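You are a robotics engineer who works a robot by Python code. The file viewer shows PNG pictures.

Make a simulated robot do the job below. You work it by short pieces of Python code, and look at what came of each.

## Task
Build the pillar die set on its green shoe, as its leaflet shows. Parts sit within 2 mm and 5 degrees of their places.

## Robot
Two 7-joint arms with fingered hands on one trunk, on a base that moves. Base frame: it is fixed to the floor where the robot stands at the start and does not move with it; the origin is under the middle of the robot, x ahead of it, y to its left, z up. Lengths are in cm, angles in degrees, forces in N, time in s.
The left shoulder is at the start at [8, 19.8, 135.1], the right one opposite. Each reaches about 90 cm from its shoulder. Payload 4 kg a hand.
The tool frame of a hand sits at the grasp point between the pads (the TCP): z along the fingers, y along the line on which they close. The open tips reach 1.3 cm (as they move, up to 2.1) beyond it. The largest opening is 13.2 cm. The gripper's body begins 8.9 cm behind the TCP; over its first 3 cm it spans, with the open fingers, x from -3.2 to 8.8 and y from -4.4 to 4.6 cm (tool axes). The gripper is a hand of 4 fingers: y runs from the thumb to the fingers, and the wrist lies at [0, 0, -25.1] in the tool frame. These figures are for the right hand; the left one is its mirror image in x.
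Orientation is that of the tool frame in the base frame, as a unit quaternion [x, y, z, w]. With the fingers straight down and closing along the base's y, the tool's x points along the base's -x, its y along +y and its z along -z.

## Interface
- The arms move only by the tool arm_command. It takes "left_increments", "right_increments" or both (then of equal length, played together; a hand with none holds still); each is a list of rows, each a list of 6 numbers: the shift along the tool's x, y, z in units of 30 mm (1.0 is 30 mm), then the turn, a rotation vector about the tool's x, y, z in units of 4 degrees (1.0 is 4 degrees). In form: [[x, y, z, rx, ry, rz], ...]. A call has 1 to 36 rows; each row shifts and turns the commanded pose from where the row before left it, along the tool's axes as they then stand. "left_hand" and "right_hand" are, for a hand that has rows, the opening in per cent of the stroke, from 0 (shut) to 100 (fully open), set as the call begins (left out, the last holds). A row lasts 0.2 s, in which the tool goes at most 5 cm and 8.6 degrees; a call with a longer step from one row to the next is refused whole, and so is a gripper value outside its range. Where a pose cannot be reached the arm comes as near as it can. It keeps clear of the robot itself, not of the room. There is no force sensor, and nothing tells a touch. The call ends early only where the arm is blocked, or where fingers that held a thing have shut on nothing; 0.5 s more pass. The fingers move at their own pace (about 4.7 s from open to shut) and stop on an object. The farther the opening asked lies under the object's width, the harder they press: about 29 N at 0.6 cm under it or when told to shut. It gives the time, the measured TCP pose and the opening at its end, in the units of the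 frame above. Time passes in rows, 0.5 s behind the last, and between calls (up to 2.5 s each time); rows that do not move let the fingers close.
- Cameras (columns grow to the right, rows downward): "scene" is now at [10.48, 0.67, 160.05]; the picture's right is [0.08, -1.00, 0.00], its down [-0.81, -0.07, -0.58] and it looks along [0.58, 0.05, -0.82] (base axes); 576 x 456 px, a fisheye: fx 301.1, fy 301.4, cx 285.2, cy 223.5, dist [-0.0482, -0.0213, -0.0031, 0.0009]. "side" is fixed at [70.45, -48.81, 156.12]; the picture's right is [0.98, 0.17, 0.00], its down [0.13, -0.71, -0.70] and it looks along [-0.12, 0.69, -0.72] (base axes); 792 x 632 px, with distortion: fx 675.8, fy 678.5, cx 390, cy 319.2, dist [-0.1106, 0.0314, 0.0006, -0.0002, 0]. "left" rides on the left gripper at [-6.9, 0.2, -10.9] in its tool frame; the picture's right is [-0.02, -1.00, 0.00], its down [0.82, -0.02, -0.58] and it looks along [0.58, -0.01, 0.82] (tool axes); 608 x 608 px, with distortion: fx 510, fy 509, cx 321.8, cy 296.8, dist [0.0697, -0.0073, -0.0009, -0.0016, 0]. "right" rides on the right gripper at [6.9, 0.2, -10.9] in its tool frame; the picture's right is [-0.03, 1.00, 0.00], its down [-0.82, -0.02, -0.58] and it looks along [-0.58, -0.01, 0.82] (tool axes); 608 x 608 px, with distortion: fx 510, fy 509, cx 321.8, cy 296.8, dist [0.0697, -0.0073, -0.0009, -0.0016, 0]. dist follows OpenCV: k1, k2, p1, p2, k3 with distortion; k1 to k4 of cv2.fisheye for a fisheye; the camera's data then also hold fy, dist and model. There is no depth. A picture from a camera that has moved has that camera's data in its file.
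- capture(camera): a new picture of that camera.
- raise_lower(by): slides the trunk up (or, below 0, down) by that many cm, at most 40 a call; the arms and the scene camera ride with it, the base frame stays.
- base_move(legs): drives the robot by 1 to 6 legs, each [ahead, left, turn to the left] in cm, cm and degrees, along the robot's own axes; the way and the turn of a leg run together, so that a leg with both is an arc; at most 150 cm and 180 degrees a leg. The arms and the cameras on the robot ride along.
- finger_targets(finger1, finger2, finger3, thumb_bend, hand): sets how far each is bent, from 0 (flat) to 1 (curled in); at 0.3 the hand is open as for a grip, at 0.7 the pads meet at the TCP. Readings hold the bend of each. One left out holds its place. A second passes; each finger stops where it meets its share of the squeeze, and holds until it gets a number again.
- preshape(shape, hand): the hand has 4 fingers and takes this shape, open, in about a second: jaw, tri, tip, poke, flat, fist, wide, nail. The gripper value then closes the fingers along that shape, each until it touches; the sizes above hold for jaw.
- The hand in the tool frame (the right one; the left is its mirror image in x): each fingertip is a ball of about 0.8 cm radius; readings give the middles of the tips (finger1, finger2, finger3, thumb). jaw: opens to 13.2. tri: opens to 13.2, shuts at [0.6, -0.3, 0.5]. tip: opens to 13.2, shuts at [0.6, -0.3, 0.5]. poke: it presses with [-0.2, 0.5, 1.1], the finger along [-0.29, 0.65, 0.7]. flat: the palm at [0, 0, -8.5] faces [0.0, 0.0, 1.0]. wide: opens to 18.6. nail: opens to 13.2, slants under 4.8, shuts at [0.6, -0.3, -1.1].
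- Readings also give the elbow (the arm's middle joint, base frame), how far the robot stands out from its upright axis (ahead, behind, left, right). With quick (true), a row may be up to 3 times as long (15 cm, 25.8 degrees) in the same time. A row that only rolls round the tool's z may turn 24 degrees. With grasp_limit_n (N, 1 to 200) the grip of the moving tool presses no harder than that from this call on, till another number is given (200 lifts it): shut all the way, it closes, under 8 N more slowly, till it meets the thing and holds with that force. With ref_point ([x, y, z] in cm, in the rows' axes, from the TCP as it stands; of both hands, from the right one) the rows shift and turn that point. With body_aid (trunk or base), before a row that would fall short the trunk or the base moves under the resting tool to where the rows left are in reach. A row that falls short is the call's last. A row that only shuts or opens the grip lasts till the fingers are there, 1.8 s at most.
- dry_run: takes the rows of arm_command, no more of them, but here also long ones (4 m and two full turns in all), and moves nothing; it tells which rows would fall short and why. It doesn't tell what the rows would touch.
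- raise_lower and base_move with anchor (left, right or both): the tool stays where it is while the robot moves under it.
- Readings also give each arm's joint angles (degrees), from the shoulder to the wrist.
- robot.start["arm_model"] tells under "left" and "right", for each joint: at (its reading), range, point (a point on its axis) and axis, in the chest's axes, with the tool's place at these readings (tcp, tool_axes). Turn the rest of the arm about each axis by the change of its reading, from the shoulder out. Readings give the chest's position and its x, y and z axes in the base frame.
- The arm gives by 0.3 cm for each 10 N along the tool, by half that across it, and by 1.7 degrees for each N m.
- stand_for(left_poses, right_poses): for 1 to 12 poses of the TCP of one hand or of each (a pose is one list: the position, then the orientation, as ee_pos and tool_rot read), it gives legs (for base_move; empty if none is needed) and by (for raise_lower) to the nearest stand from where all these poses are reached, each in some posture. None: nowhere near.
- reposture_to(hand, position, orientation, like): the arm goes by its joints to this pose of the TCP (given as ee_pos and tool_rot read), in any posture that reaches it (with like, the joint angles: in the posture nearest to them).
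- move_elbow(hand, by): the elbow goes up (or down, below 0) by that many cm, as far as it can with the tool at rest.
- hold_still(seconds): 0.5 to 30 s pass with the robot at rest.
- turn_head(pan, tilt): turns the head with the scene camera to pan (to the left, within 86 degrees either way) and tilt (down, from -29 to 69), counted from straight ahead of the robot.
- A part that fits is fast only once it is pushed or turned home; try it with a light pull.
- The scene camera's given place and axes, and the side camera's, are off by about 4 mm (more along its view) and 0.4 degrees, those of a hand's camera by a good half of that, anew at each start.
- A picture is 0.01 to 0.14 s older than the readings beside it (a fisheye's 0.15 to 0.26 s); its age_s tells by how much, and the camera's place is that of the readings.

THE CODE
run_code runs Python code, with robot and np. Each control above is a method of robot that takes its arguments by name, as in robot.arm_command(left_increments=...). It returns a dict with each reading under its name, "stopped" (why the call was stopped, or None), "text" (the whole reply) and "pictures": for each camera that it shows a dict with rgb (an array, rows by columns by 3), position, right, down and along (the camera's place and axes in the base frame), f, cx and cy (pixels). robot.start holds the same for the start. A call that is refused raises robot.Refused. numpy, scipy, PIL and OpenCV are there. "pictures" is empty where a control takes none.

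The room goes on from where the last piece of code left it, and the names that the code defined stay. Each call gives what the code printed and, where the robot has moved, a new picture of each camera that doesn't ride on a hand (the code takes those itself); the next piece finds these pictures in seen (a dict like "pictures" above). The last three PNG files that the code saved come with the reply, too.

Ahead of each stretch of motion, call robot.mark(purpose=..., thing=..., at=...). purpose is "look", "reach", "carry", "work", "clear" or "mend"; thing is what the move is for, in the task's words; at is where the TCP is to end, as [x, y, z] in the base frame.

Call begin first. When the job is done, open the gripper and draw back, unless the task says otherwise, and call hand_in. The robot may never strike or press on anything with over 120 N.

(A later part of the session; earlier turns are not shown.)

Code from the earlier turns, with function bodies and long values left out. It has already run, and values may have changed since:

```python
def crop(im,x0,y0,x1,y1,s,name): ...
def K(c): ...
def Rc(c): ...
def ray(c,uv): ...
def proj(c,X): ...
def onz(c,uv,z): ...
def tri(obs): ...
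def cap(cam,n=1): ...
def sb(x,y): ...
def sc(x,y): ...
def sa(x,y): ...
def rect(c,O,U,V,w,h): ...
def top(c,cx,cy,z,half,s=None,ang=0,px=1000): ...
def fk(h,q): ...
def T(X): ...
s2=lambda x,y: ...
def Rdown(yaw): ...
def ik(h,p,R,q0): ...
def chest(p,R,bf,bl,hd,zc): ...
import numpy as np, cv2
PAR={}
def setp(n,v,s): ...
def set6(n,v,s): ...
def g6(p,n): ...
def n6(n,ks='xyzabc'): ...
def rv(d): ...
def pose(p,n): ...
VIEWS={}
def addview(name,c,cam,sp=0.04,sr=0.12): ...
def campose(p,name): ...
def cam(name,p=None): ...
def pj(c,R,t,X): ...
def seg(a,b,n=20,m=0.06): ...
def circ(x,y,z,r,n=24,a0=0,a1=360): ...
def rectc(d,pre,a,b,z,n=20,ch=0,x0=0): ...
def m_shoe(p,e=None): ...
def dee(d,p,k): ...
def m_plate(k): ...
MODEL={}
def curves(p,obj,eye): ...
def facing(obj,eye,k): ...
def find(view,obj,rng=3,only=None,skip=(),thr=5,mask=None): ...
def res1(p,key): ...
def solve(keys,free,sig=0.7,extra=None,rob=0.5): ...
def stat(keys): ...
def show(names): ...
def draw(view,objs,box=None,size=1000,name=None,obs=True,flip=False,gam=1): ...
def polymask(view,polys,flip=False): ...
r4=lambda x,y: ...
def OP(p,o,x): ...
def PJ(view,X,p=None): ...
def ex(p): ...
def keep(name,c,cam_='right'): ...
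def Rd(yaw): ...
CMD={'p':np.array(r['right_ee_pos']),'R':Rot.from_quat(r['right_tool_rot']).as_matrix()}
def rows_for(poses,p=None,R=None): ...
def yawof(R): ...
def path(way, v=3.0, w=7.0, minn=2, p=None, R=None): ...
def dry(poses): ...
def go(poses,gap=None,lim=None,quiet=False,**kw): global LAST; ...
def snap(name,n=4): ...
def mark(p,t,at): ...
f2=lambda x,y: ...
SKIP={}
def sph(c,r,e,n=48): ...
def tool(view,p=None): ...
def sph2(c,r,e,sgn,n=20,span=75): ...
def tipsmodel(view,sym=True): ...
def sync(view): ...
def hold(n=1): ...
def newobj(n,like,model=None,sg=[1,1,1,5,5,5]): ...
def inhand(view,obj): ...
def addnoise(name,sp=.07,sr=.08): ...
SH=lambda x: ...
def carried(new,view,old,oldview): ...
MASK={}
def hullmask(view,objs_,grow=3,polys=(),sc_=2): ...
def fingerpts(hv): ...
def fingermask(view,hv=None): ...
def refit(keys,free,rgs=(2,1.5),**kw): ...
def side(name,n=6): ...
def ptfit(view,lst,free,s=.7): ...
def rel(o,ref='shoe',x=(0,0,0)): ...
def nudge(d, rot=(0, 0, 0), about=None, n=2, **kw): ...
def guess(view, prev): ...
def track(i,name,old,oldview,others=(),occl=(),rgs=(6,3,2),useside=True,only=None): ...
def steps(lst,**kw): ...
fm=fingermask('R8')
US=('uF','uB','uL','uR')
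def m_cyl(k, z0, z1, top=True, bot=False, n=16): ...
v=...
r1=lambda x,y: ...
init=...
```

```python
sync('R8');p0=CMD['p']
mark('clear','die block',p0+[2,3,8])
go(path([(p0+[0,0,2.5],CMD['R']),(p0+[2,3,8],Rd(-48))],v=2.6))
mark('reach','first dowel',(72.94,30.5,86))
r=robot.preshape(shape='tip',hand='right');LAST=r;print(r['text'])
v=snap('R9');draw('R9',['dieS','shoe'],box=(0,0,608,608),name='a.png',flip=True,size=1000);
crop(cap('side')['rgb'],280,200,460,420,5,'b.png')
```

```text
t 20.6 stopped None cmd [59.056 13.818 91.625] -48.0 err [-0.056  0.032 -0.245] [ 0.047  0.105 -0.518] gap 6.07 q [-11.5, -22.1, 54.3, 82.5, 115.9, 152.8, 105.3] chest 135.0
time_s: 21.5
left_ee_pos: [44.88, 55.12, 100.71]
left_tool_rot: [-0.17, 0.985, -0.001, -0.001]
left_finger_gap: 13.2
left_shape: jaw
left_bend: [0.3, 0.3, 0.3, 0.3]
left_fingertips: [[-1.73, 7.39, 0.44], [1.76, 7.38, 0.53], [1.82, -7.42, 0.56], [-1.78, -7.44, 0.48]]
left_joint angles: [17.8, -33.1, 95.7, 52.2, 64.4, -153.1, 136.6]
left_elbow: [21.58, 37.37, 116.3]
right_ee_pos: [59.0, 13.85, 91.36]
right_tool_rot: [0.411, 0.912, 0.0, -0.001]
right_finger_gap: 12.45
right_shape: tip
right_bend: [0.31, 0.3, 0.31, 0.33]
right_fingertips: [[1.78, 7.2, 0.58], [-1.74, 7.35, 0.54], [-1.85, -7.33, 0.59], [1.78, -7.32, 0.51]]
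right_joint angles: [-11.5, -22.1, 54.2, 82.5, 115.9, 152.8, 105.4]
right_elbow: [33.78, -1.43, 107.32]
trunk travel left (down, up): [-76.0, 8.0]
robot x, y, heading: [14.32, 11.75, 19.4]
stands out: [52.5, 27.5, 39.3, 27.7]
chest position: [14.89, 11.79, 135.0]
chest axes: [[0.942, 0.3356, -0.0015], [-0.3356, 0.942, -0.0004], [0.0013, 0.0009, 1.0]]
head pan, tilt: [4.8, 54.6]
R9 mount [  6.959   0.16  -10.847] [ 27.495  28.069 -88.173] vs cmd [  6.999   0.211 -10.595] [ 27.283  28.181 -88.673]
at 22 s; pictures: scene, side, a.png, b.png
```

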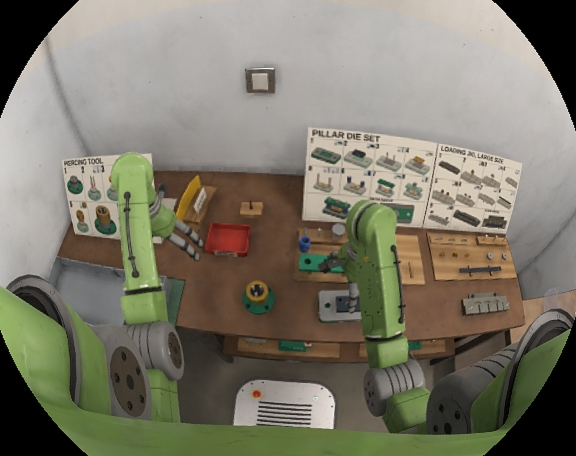

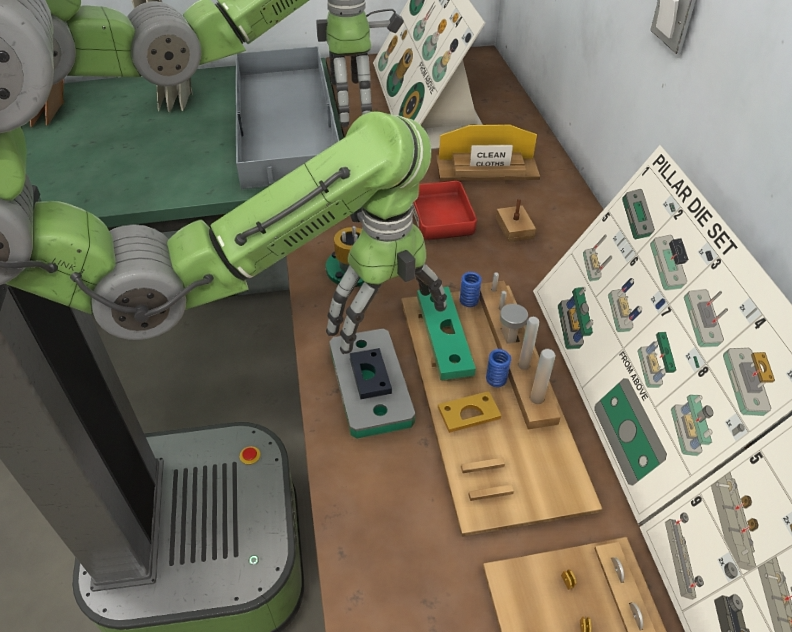

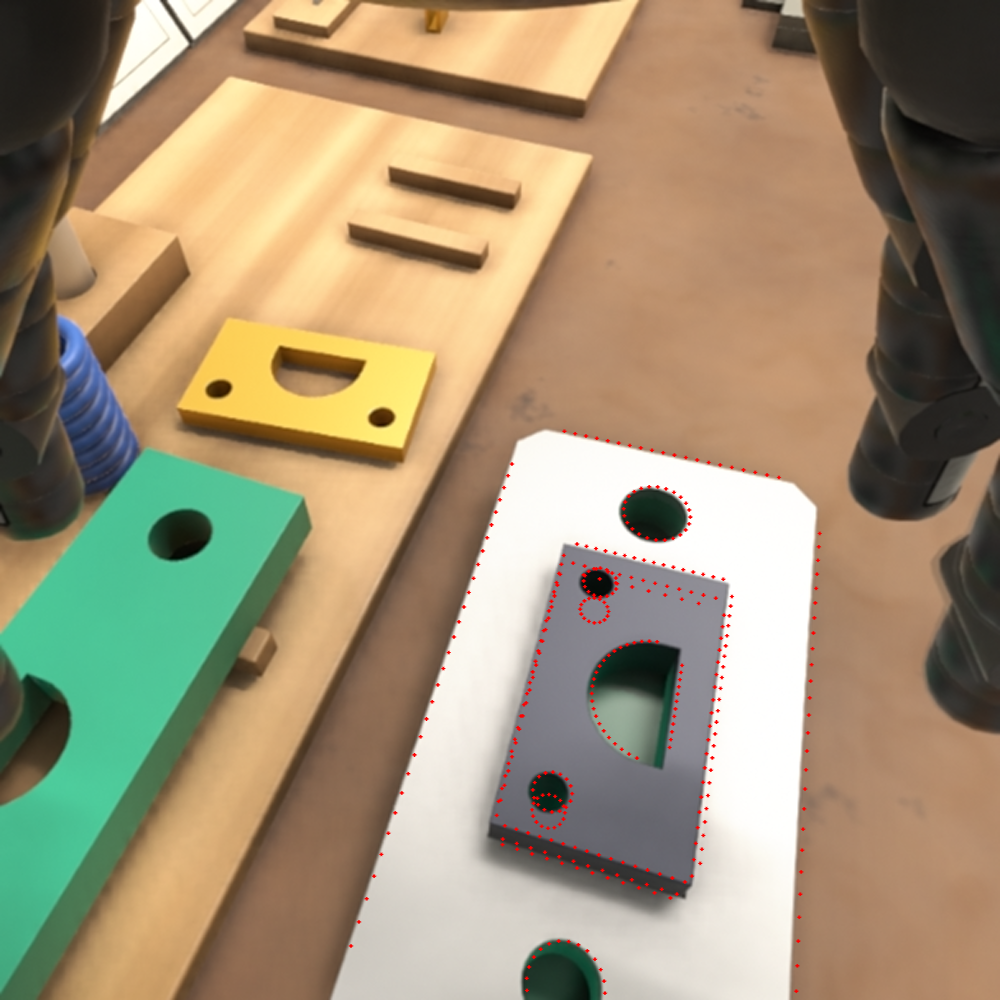

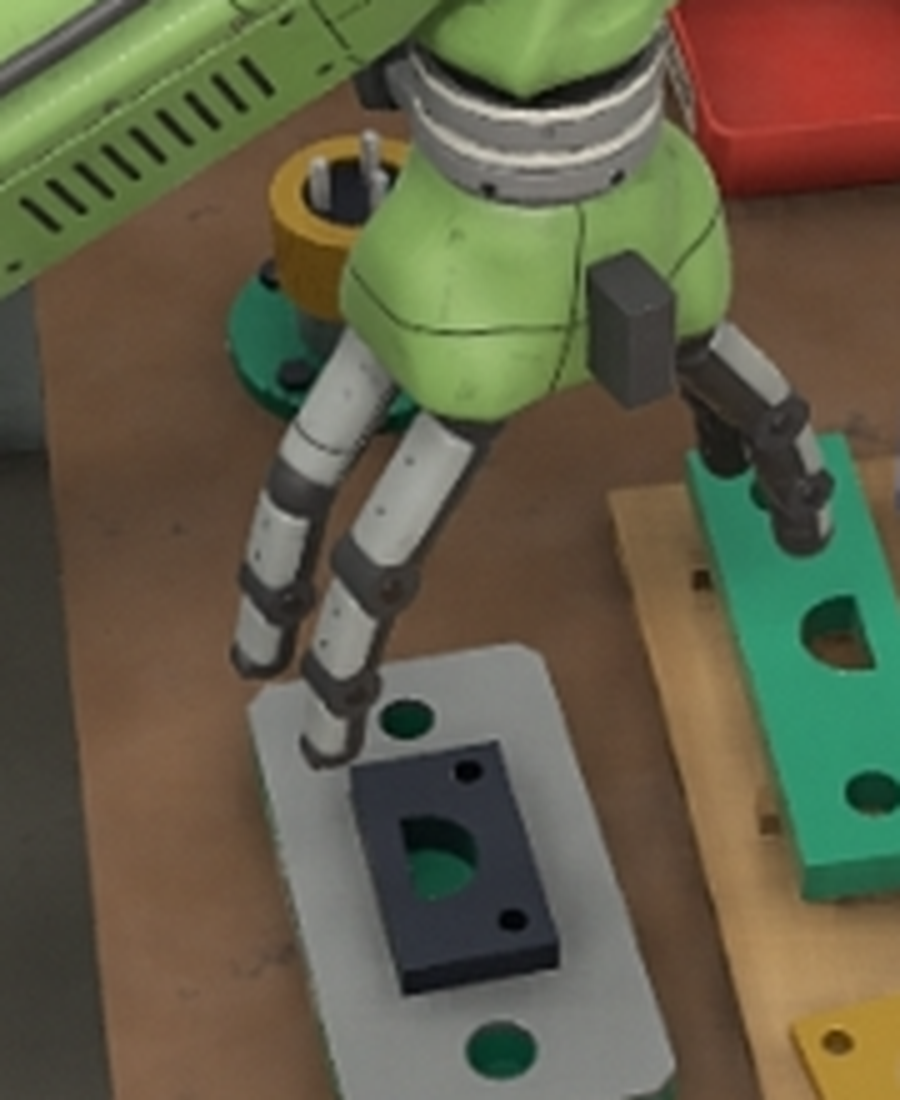

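```python
fm=fingermask('R9');MASK['R9','shoe']=hullmask('R9',['dieS'],grow=4)|fm;MASK['R9','top']=fm;SKIP['R9','dieS']=US
k9=[('R9',o) for o in('shoe','dieS','strip','top')]
refit(k9,n6('vR9'),rgs=(4,2));show(n6('vR9'))
sync('R9');p0=CMD['p']
def at(point,R,off): return np.array(point,float)-R@np.array(off,float)
d1=g6(PAR,'dow1')[:3]
g=at(d1+[0,0,3.8],Rd(50),(1.8,0,.5))
ps=path([((65,22,93.5),Rd(5)),(g,Rd(50))],v=2.6,w=6);print(len(ps));dry(ps)
r=go(ps,gap=2.2);print(r['right_fingertips'],r['right_bend'])
v=snap('R10');v['near']=True;draw('R10',['dow1','dow2','sprL','punch'],box=(0,0,608,608),name='a.png',flip=True,size=1216);
crop(cap('side')['rgb'],400,160,580,380,5,'b.png')
```

```text
R9/shoe:114,0.18 R9/dieS:148,0.19 R9/strip:174,0.14 R9/top:96,0.41
vR9.x=-0.055(0.016) vR9.y=0.075(0.013) vR9.z=-0.120(0.007) vR9.a=-0.080(0.031) vR9.b=0.060(0.036) vR9.c=-0.002(0.022)
18
every row is in reach
right fingertips at the last pose, as now bent (base frame): [[67.3, 35.1, 90.0], [69.6, 37.8, 90.0], [80.8, 28.5, 90.1], [78.6, 25.7, 90.1]]
t 25.8 stopped None cmd [74.096 31.892 90.519] 50.0 err [ 0.014  0.118 -0.009] [ 0.048 -0.104  0.311] gap 2.23 q [-19.2, 37.4, 26.6, 29.5, 142.3, 114.1, 40.9] chest 135.01
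[[1.76, 1.92, 0.53], [-1.78, 1.78, 0.54], [-1.77, -1.93, 0.57], [1.76, -1.99, 0.46]] [0.64, 0.63, 0.63, 0.63]
R10 mount [  6.974   0.229 -11.063] [ 27.419  28.173 -88.338] vs cmd [  6.896   0.265 -11.041] [ 27.52   28.194 -88.007]
at 26 s; pictures: scene, side, a.png, b.png
```

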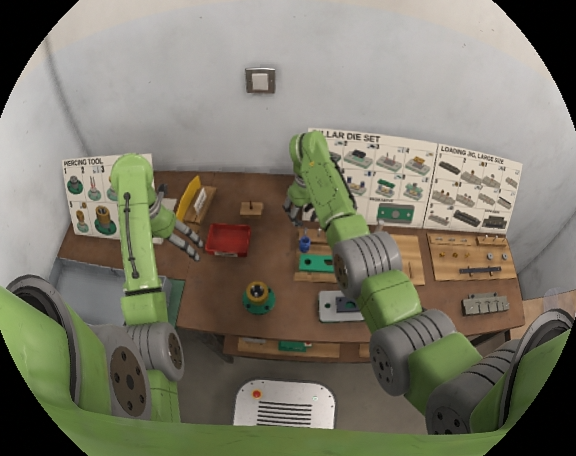

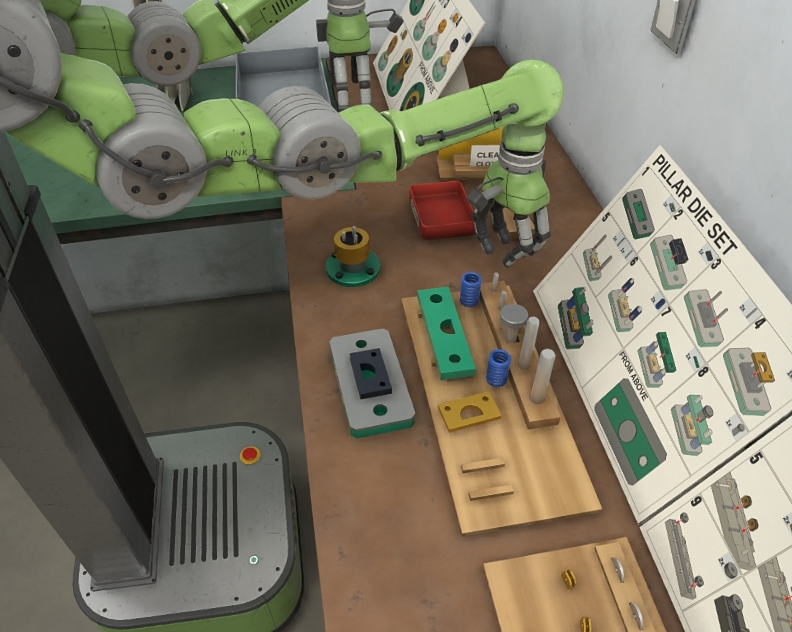

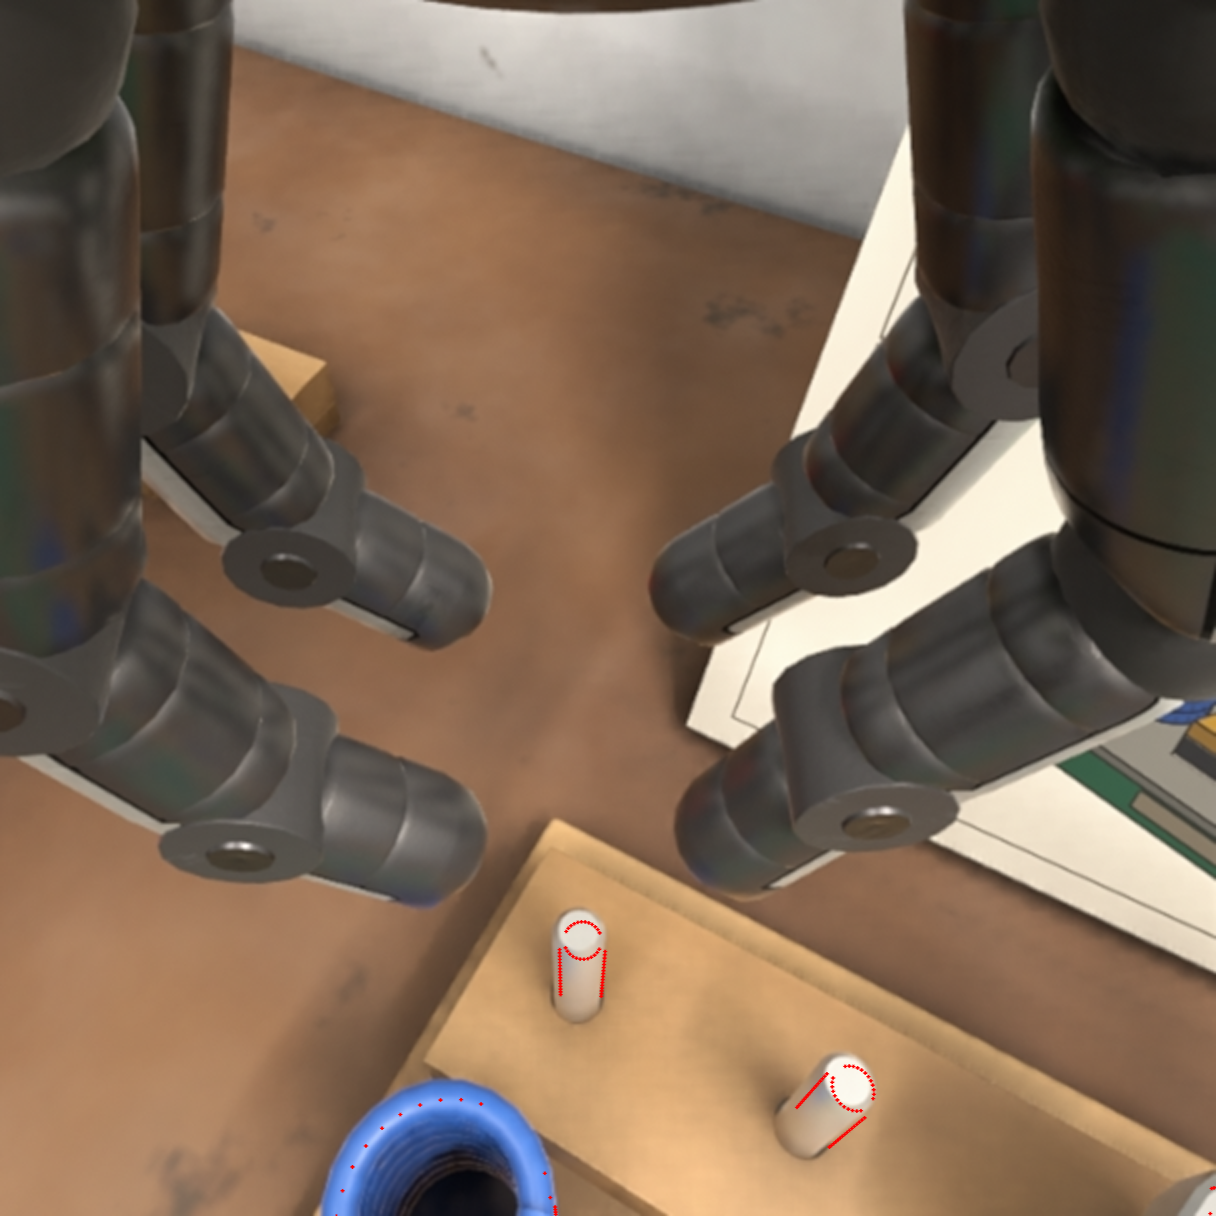

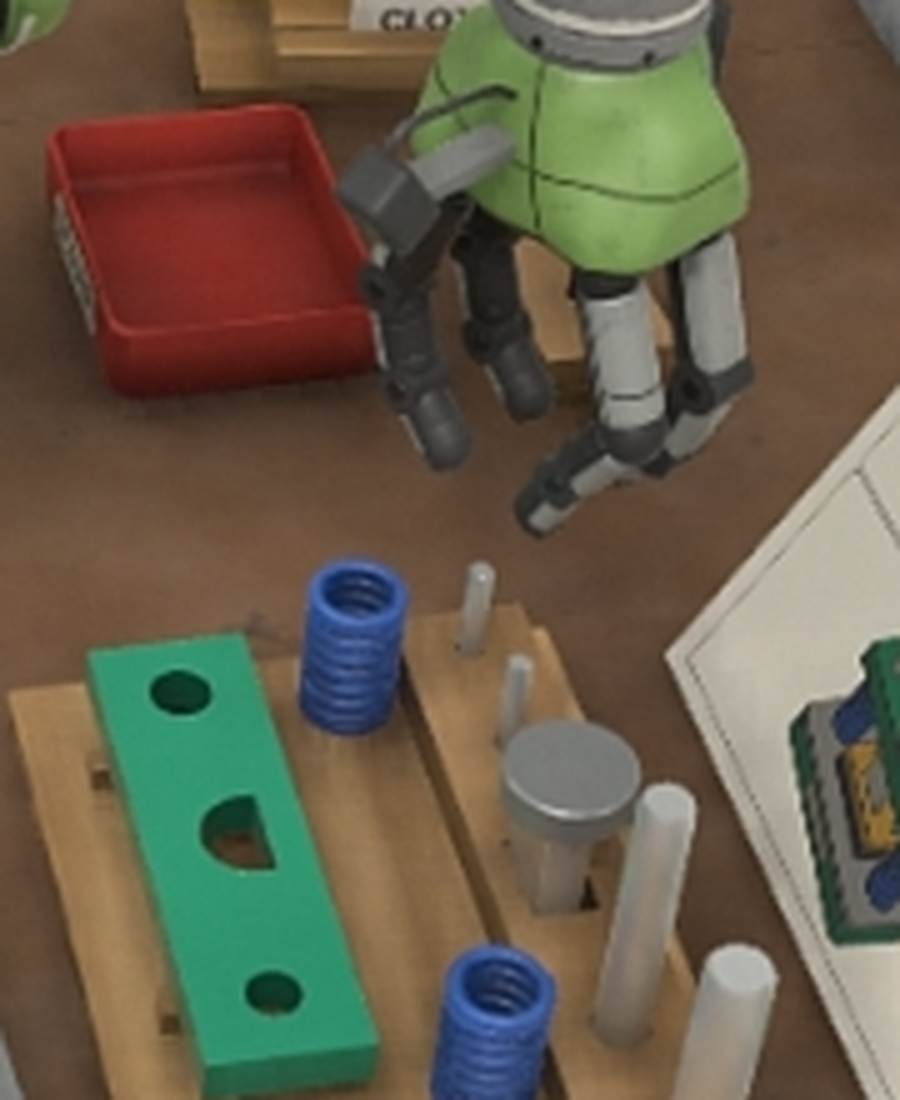

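```python
def onplane_tool(view,uv,x):
    Rt,t=tool(view);c=cam(view);o=(c['position']-t)@Rt;d=ray(c,uv)@Rt;return o+d*((x-o[0])/d[:,0])[:,None]
for x in (2.7,2.8,2.9): print(x,onplane_tool('R10',[f2(240,856),f2(876,823),f2(2,712)],x),onplane_tool('R10',[f2(288,571),f2(850,559),f2(1034,358)],x-3.6))
print('R2',onplane_tool('R2',[f2(144,559),f2(994,541),f2(1108,335)],-.8))
setp('w.r',.4,.03);setp('w.rt',.33,.05);setp('g.r',1.5,.05)
def m_pin(k,z0,z1,ch,n=16):
    def f(p,e):
        r=p[k+'.r'];a=np.arctan2(e[1],e[0]);D=np.hypot(e[0],e[1]);b=np.arccos(min(1,r/D));d={}
        for nm,s in(('s1',1),('s2',-1)):
            x,y=r*np.cos(a+s*b),r*np.sin(a+s*b);d[nm]=seg((x,y,-z0),(x,y,-z1),n,0)
        A=np.degrees(a)
        d['tf']=circ(0,0,0,p[k+'.rt'],12,A+135,A+225);d['tn']=circ(0,0,0,p[k+'.rt'],12,A-60,A+60)
        d['bn']=circ(0,0,-p[k+'.L']+ch,r,14,A-65,A+65)
        return d
    return f
setp('w.L',5.2,.2);setp('A.L',11,.2);setp('B.L',11,.2)
for o in('dow1','dow2'):
    MODEL[o]=m_pin('w',.5,2.9,.15)
    for v_ in('S0','R1','R10'): SKIP[v_,o]=('bn','tn') if v_!='R10' else ('bn',)
MASK['R1','dow1']=hullmask('R1',['sprL']);MASK['S0','dow2']=hullmask('S0',['punch'])
ptfit('R10',[('dow1',(0,0,0),f2(579.5,931)),('dow2',(0,0,0),f2(847,1080))],n6('vR10'),s=1)
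kd=[(v_,o) for v_ in('S0','R1','R10') for o in('dow1','dow2')]
refit(kd,n6('vR10')+n6('dow1','xyzab')+n6('dow2','xyzab')+['w.r','w.rt']);show(n6('vR10')+n6('dow1')+n6('dow2')+['w.r','w.rt'])
print(inhand('R10','dow1'),tool('R10')[1]-CMD['p'])
draw('R10',['dow1','dow2'],name='a.png',flip=True,size=1216,obs=False);
```

```text
2.7 [[ 2.7    3.42  -1.126]
 [ 2.7   -2.895 -1.557]
 [ 2.7    4.441 -4.062]] [[-0.9    3.42  -1.175]
 [-0.9   -3.395 -1.185]
 [-0.9   -4.453 -4.239]]
2.8 [[ 2.8    3.342 -1.365]
 [ 2.8   -2.82  -1.785]
 [ 2.8    4.338 -4.23 ]] [[-0.8    3.378 -1.301]
 [-0.8   -3.348 -1.312]
 [-0.8   -4.393 -4.326]]
2.9 [[ 2.9    3.264 -1.603]
 [ 2.9   -2.745 -2.013]
 [ 2.9    4.235 -4.397]] [[-0.7    3.337 -1.428]
 [-0.7   -3.302 -1.438]
 [-0.7   -4.332 -4.413]]
R2 [[-0.8    4.964 -1.576]
 [-0.8   -4.957 -1.592]
 [-0.8   -4.971 -4.571]]
S0/dow1:41,0.08 S0/dow2:29,0.33 R1/dow1:16,0.13 R1/dow2:36,0.20 R10/dow1:56,0.14 R10/dow2:53,0.10
vR10.x=-0.063(0.026) vR10.y=-0.028(0.034) vR10.z=-0.007(0.052) vR10.a=-0.005(0.076) vR10.b=0.015(0.076) vR10.c=0.005(0.079) dow1.x=73.039(0.023) dow1.y=30.611(0.021) dow1.z=86.149(0.044) dow1.a=-0.525(0.791) dow1.b=0.568(0.727) dow1.c=0.000(0.000) dow2.x=74.452(0.026) dow2.y=26.627(0.015) dow2.z=86.246(0.042) dow2.a=0.087(0.217) dow2.b=0.514(0.917) dow2.c=0.000(0.000) w.r=0.403(0.003) w.rt=0.308(0.004)
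(array([[-0.64 , -0.768, -0.016],
       [-0.768,  0.64 , -0.004],
       [ 0.013,  0.01 , -1.   ]]), array([ 1.685, -0.047,  4.487])) [-0.031  0.038  0.121]
at 26 s; pictures: a.png
```

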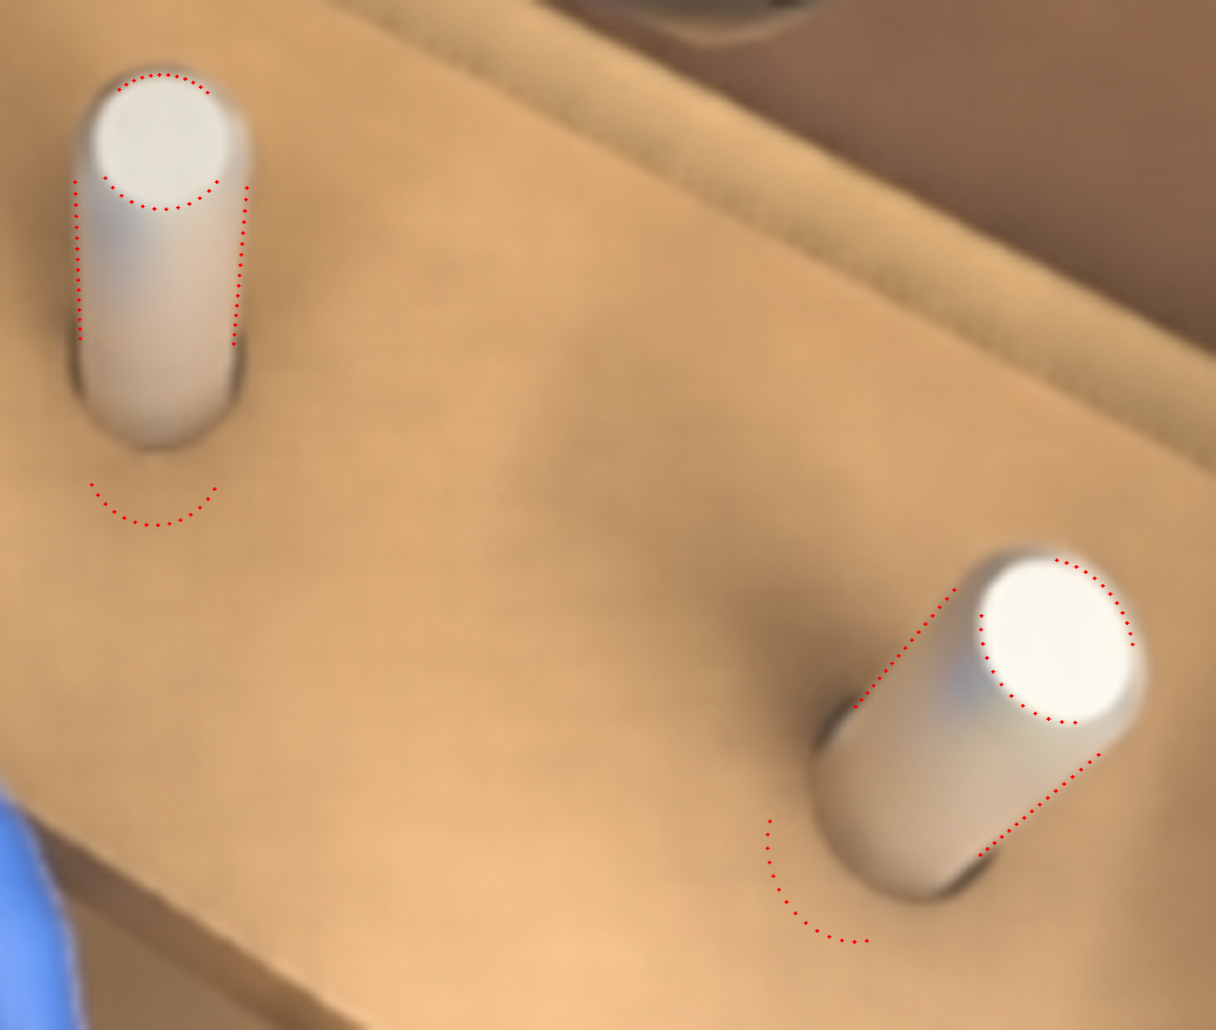

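```python
def fingerpts_t(tips):
    out=[]
    for i,c in enumerate(np.array(tips,float)):
        s=1 if i<2 else -1;g_=abs(c[1]);dy=1.75-.17*g_;k1=c+[0,s*dy,-np.sqrt(2.33**2-dy**2)]
        k2=np.array([c[0],s*(3.85+.29*g_),-4.1-.12*g_]);k3=np.array([c[0],s*2.9,-8.5])
        if i==3: k1=k1+[0,.5,-.35]
        for a,b,r0,r1 in((c,k1,.87,.95),(k1,k2,1.0,1.0),(k2,k3,1.1,1.2)):
            for u in np.linspace(0,1,8): out.append([*(a+(b-a)*u),r0+(r1-r0)*u])
    return np.array(out)
def fingerpts(hv):
    out=fingerpts_t(VIEWS[hv]['tips']);Rt,t=tool(hv);return out[:,:3]@Rt.T+t,out[:,3]+.05
NEAR=np.array([1.79,0,.51])
sync('R10')
gp=OP(PAR,'dow1',(0,0,-.8))[0];g=at(gp,Rd(50),NEAR);mark('reach','first dowel',g)
r=go(path([(g,Rd(50))],v=1.8))
v=snap('R11');v['near']=True;guess('R11','R10')
draw('R11',['dow1','dow2','sprL'],box=(0,0,608,608),name='a.png',flip=True,size=1216);
```

```text
t 27.2 stopped None cmd [74.182 31.975 85.859] 50.0 err [-0.032  0.095 -0.069] [ 0.048 -0.104  0.311] gap 2.23 q [-19.2, 42.1, 16.3, 27.4, 147.6, 103.5, 46.2] chest 135.01
R11 mount [  7.025   0.07  -11.003] [ 27.452  28.188 -88.359] vs cmd [  6.992   0.127 -10.921] [ 27.554  28.21  -88.028]
at 27 s; pictures: scene, side, a.png
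```

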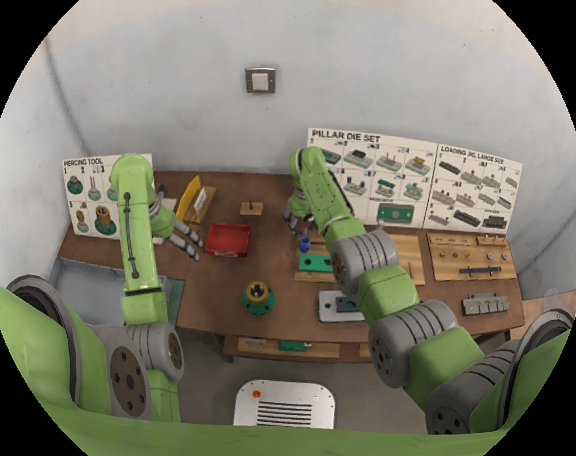

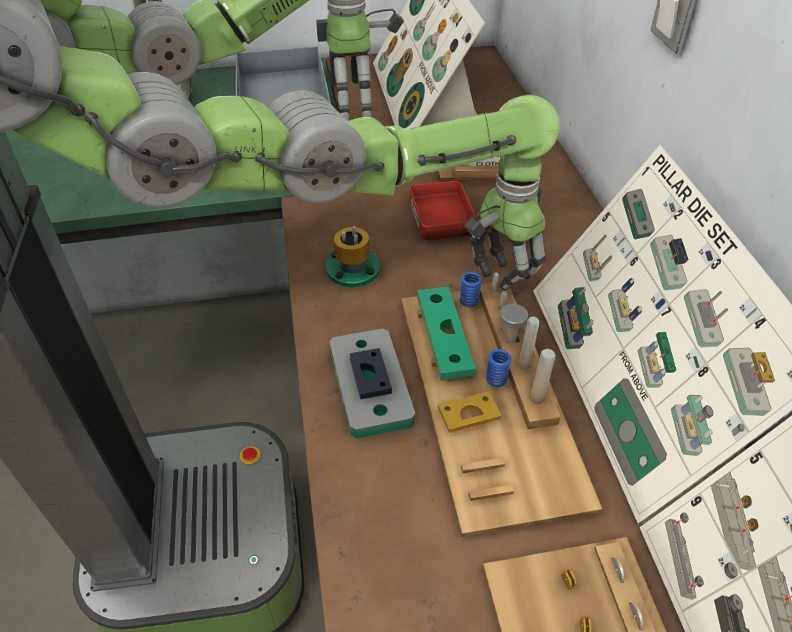

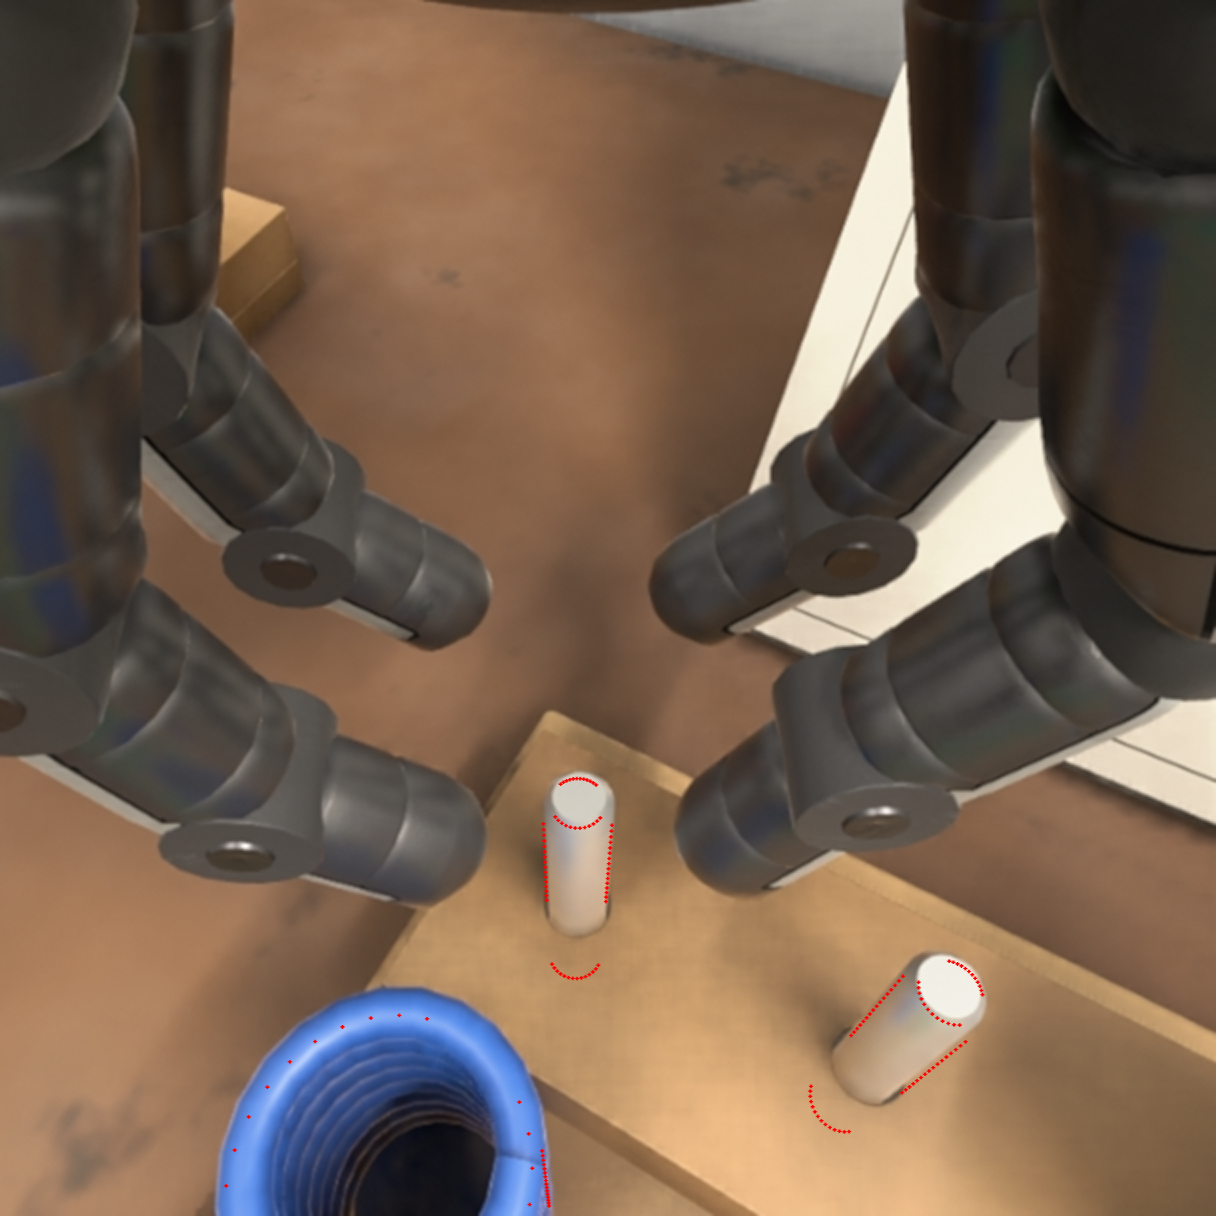

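```python
for o in('dow1','dow2'): SKIP['R11',o]=('bn',)
kd+=[('R11','dow1'),('R11','dow2')]
refit(kd,n6('vR10')+n6('vR11')+n6('dow1','xyzab')+n6('dow2','xyzab')+['w.r','w.rt']);show(n6('vR11')+n6('dow1')+n6('dow2')+['w.r','w.rt'])
def intool(view,o,x): Rt,t=tool(view);return (OP(PAR,o,x)-t)@Rt
print(intool('R11','dow1',[(0,0,0),(0,0,-.8),(0,0,-5.2)]))
r=go(hold(1),gap=0,lim=8);print(r['right_fingertips'],r['right_bend'])
v=snap('R12');v['near']=True;guess('R12','R11')
draw('R12',['dow1','dow2'],box=(0,0,608,608),name='a.png',flip=True,size=1216);
```

```text
S0/dow1:41,0.13 S0/dow2:29,0.17 R1/dow1:18,0.10 R1/dow2:36,0.19 R10/dow1:56,0.16 R10/dow2:53,0.10 R11/dow1:51,0.10 R11/dow2:53,0.09
vR11.x=0.050(0.021) vR11.y=0.023(0.025) vR11.z=-0.002(0.035) vR11.a=-0.005(0.076) vR11.b=-0.028(0.074) vR11.c=0.033(0.073) dow1.x=73.035(0.021) dow1.y=30.606(0.019) dow1.z=86.165(0.039) dow1.a=-0.403(0.675) dow1.b=0.484(0.614) dow1.c=0.000(0.000) dow2.x=74.455(0.024) dow2.y=26.627(0.013) dow2.z=86.205(0.037) dow2.a=0.125(0.139) dow2.b=0.493(0.789) dow2.c=0.000(0.000) w.r=0.403(0.002) w.rt=0.309(0.003)
[[ 1.751 -0.026 -0.281]
 [ 1.762 -0.024  0.519]
 [ 1.825 -0.009  4.918]]
t 29.4 stopped None cmd [74.182 31.975 85.859] 50.0 err [ 0.018 -0.005 -0.009] [-0.007 -0.256  0.311] gap 0.16 q [-19.1, 41.8, 16.7, 27.7, 147.5, 103.7, 46.0] chest 135.01
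[[1.87, 0.96, 0.54], [-1.8, 0.6, 0.38], [-1.77, -0.52, 0.37], [1.84, -0.88, 0.49]] [0.69, 0.71, 0.71, 0.69]
R12 mount [  6.823   0.187 -10.9  ] [ 27.386  28.001 -88.42 ] vs cmd [  6.847   0.171 -10.871] [ 27.413  28.179 -88.032]
at 29 s; pictures: scene, side, a.png
```

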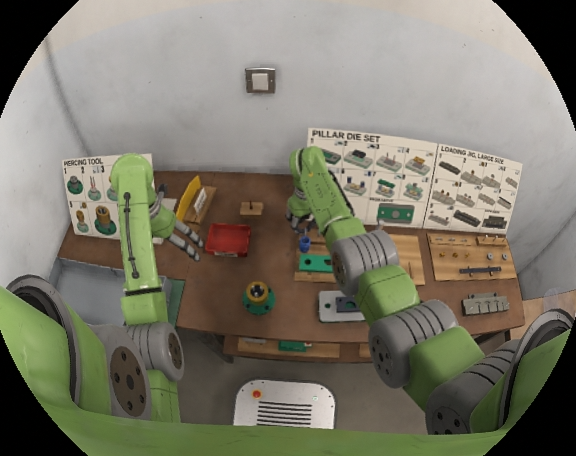

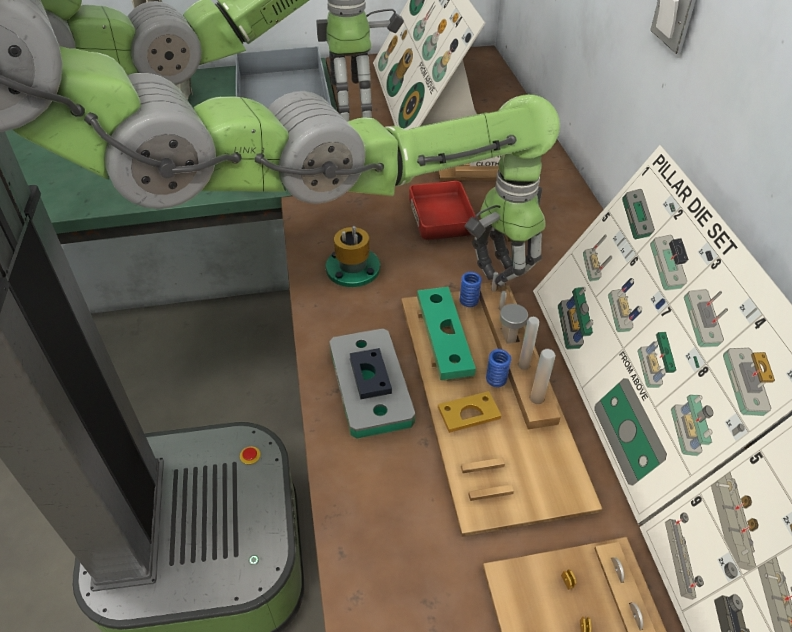

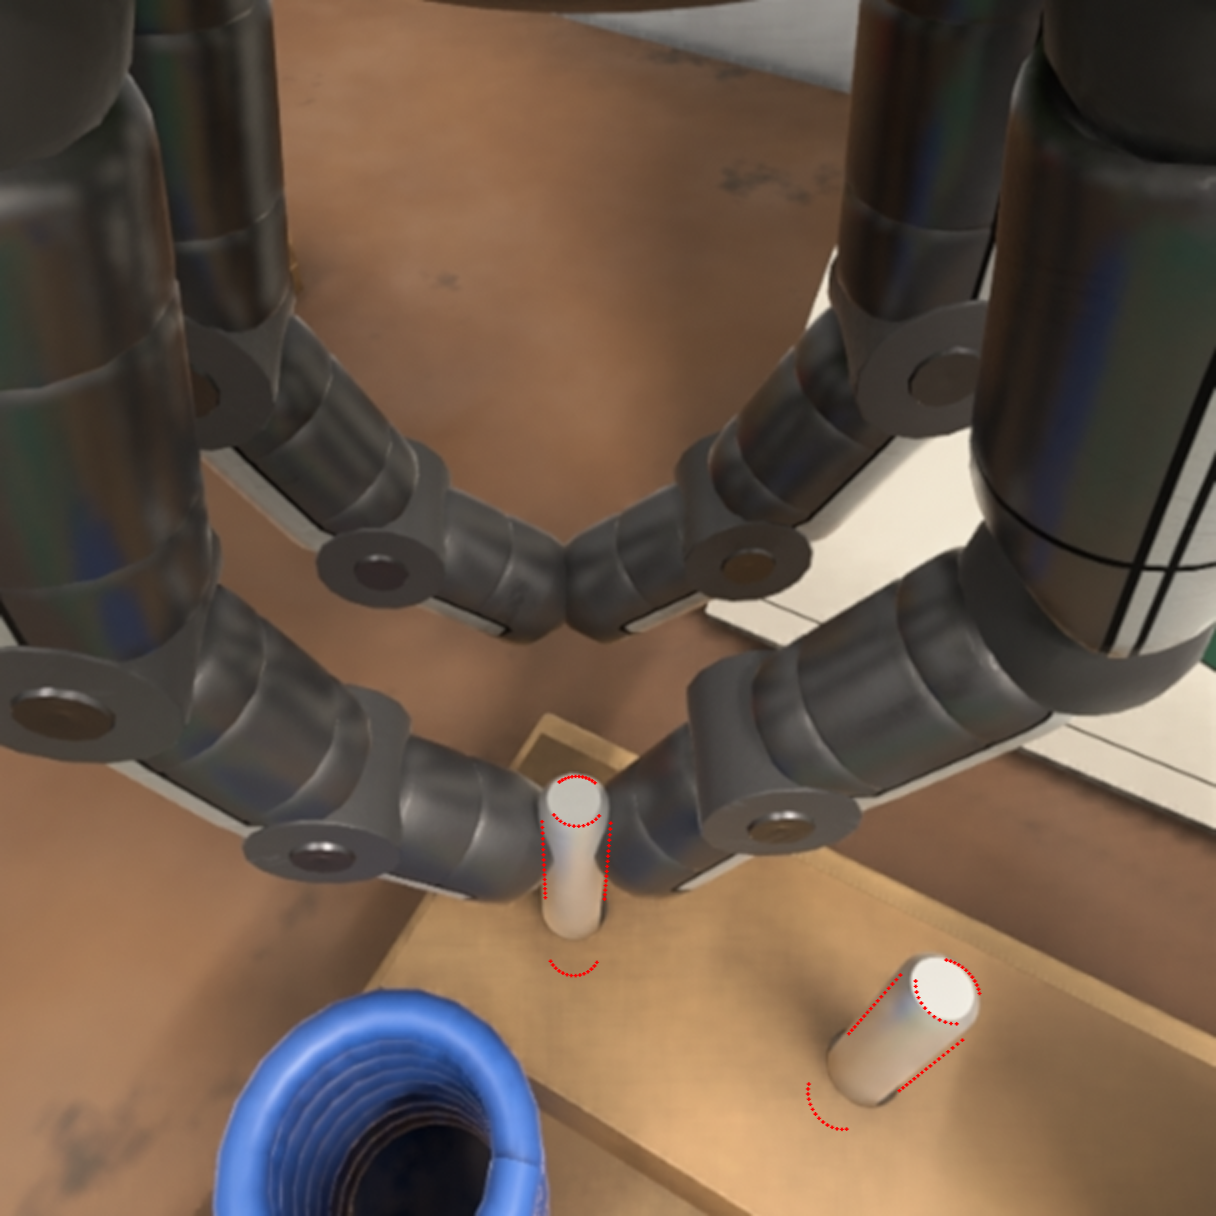

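```python
DH={'L':(1.1,2.8,0),'R':(1.1,-2.8,0)}
hole=OP(PAR,'dieS',DH['L'])[0]
g=at(hole+[0,0,1.0],Rd(30),(1.8,0,4.92));p0=CMD['p']
mark('carry','first dowel',g-[0,0,3.8])
ps=path([(p0+[0,0,3],Rd(50)),(p0+[-.3,-.4,6.8],Rd(50)),(p0+[-7,-8,7.2],Rd(42)),(g+[.4,.4,1.5],Rd(30.5)),(g,Rd(30))],v=2.2,w=6);print(len(ps));dry(ps)
r=go(ps);print(r['right_fingertips'])
v=snap('R13');v['near']=True;guess('R13','R12');side('S13',10)
carried('dow13','R13','dow1','R11')
draw('R13',['dow13','dieS','shoe'],box=(0,0,608,608),name='a.png',flip=True,size=1216);draw('S13',['dow13','dieS'],name='b.png');
```

```text
16
every row is in reach
right fingertips at the last pose, as now bent (base frame): [[56.4, 14.3, 88.7], [59.7, 15.7, 88.8], [60.2, 14.8, 88.8], [57.3, 12.6, 88.7]]
t 33.0 stopped None cmd [58.439 14.476 89.234] 30.0 err [-0.079 -0.266  0.016] [0.051 0.251 0.269] gap 0.16 q [-12.5, -28.3, 62.5, 73.1, 128.3, 137.2, 39.9] chest 135.41
[[1.87, 0.96, 0.54], [-1.8, 0.6, 0.38], [-1.77, -0.52, 0.37], [1.84, -0.88, 0.49]]
R13 mount [  6.892   0.189 -10.887] [ 27.299  28.018 -88.243] vs cmd [  7.058  -0.066 -10.926] [ 27.326  27.661 -88.071]
at 33 s; pictures: scene, side, a.png, b.png
```

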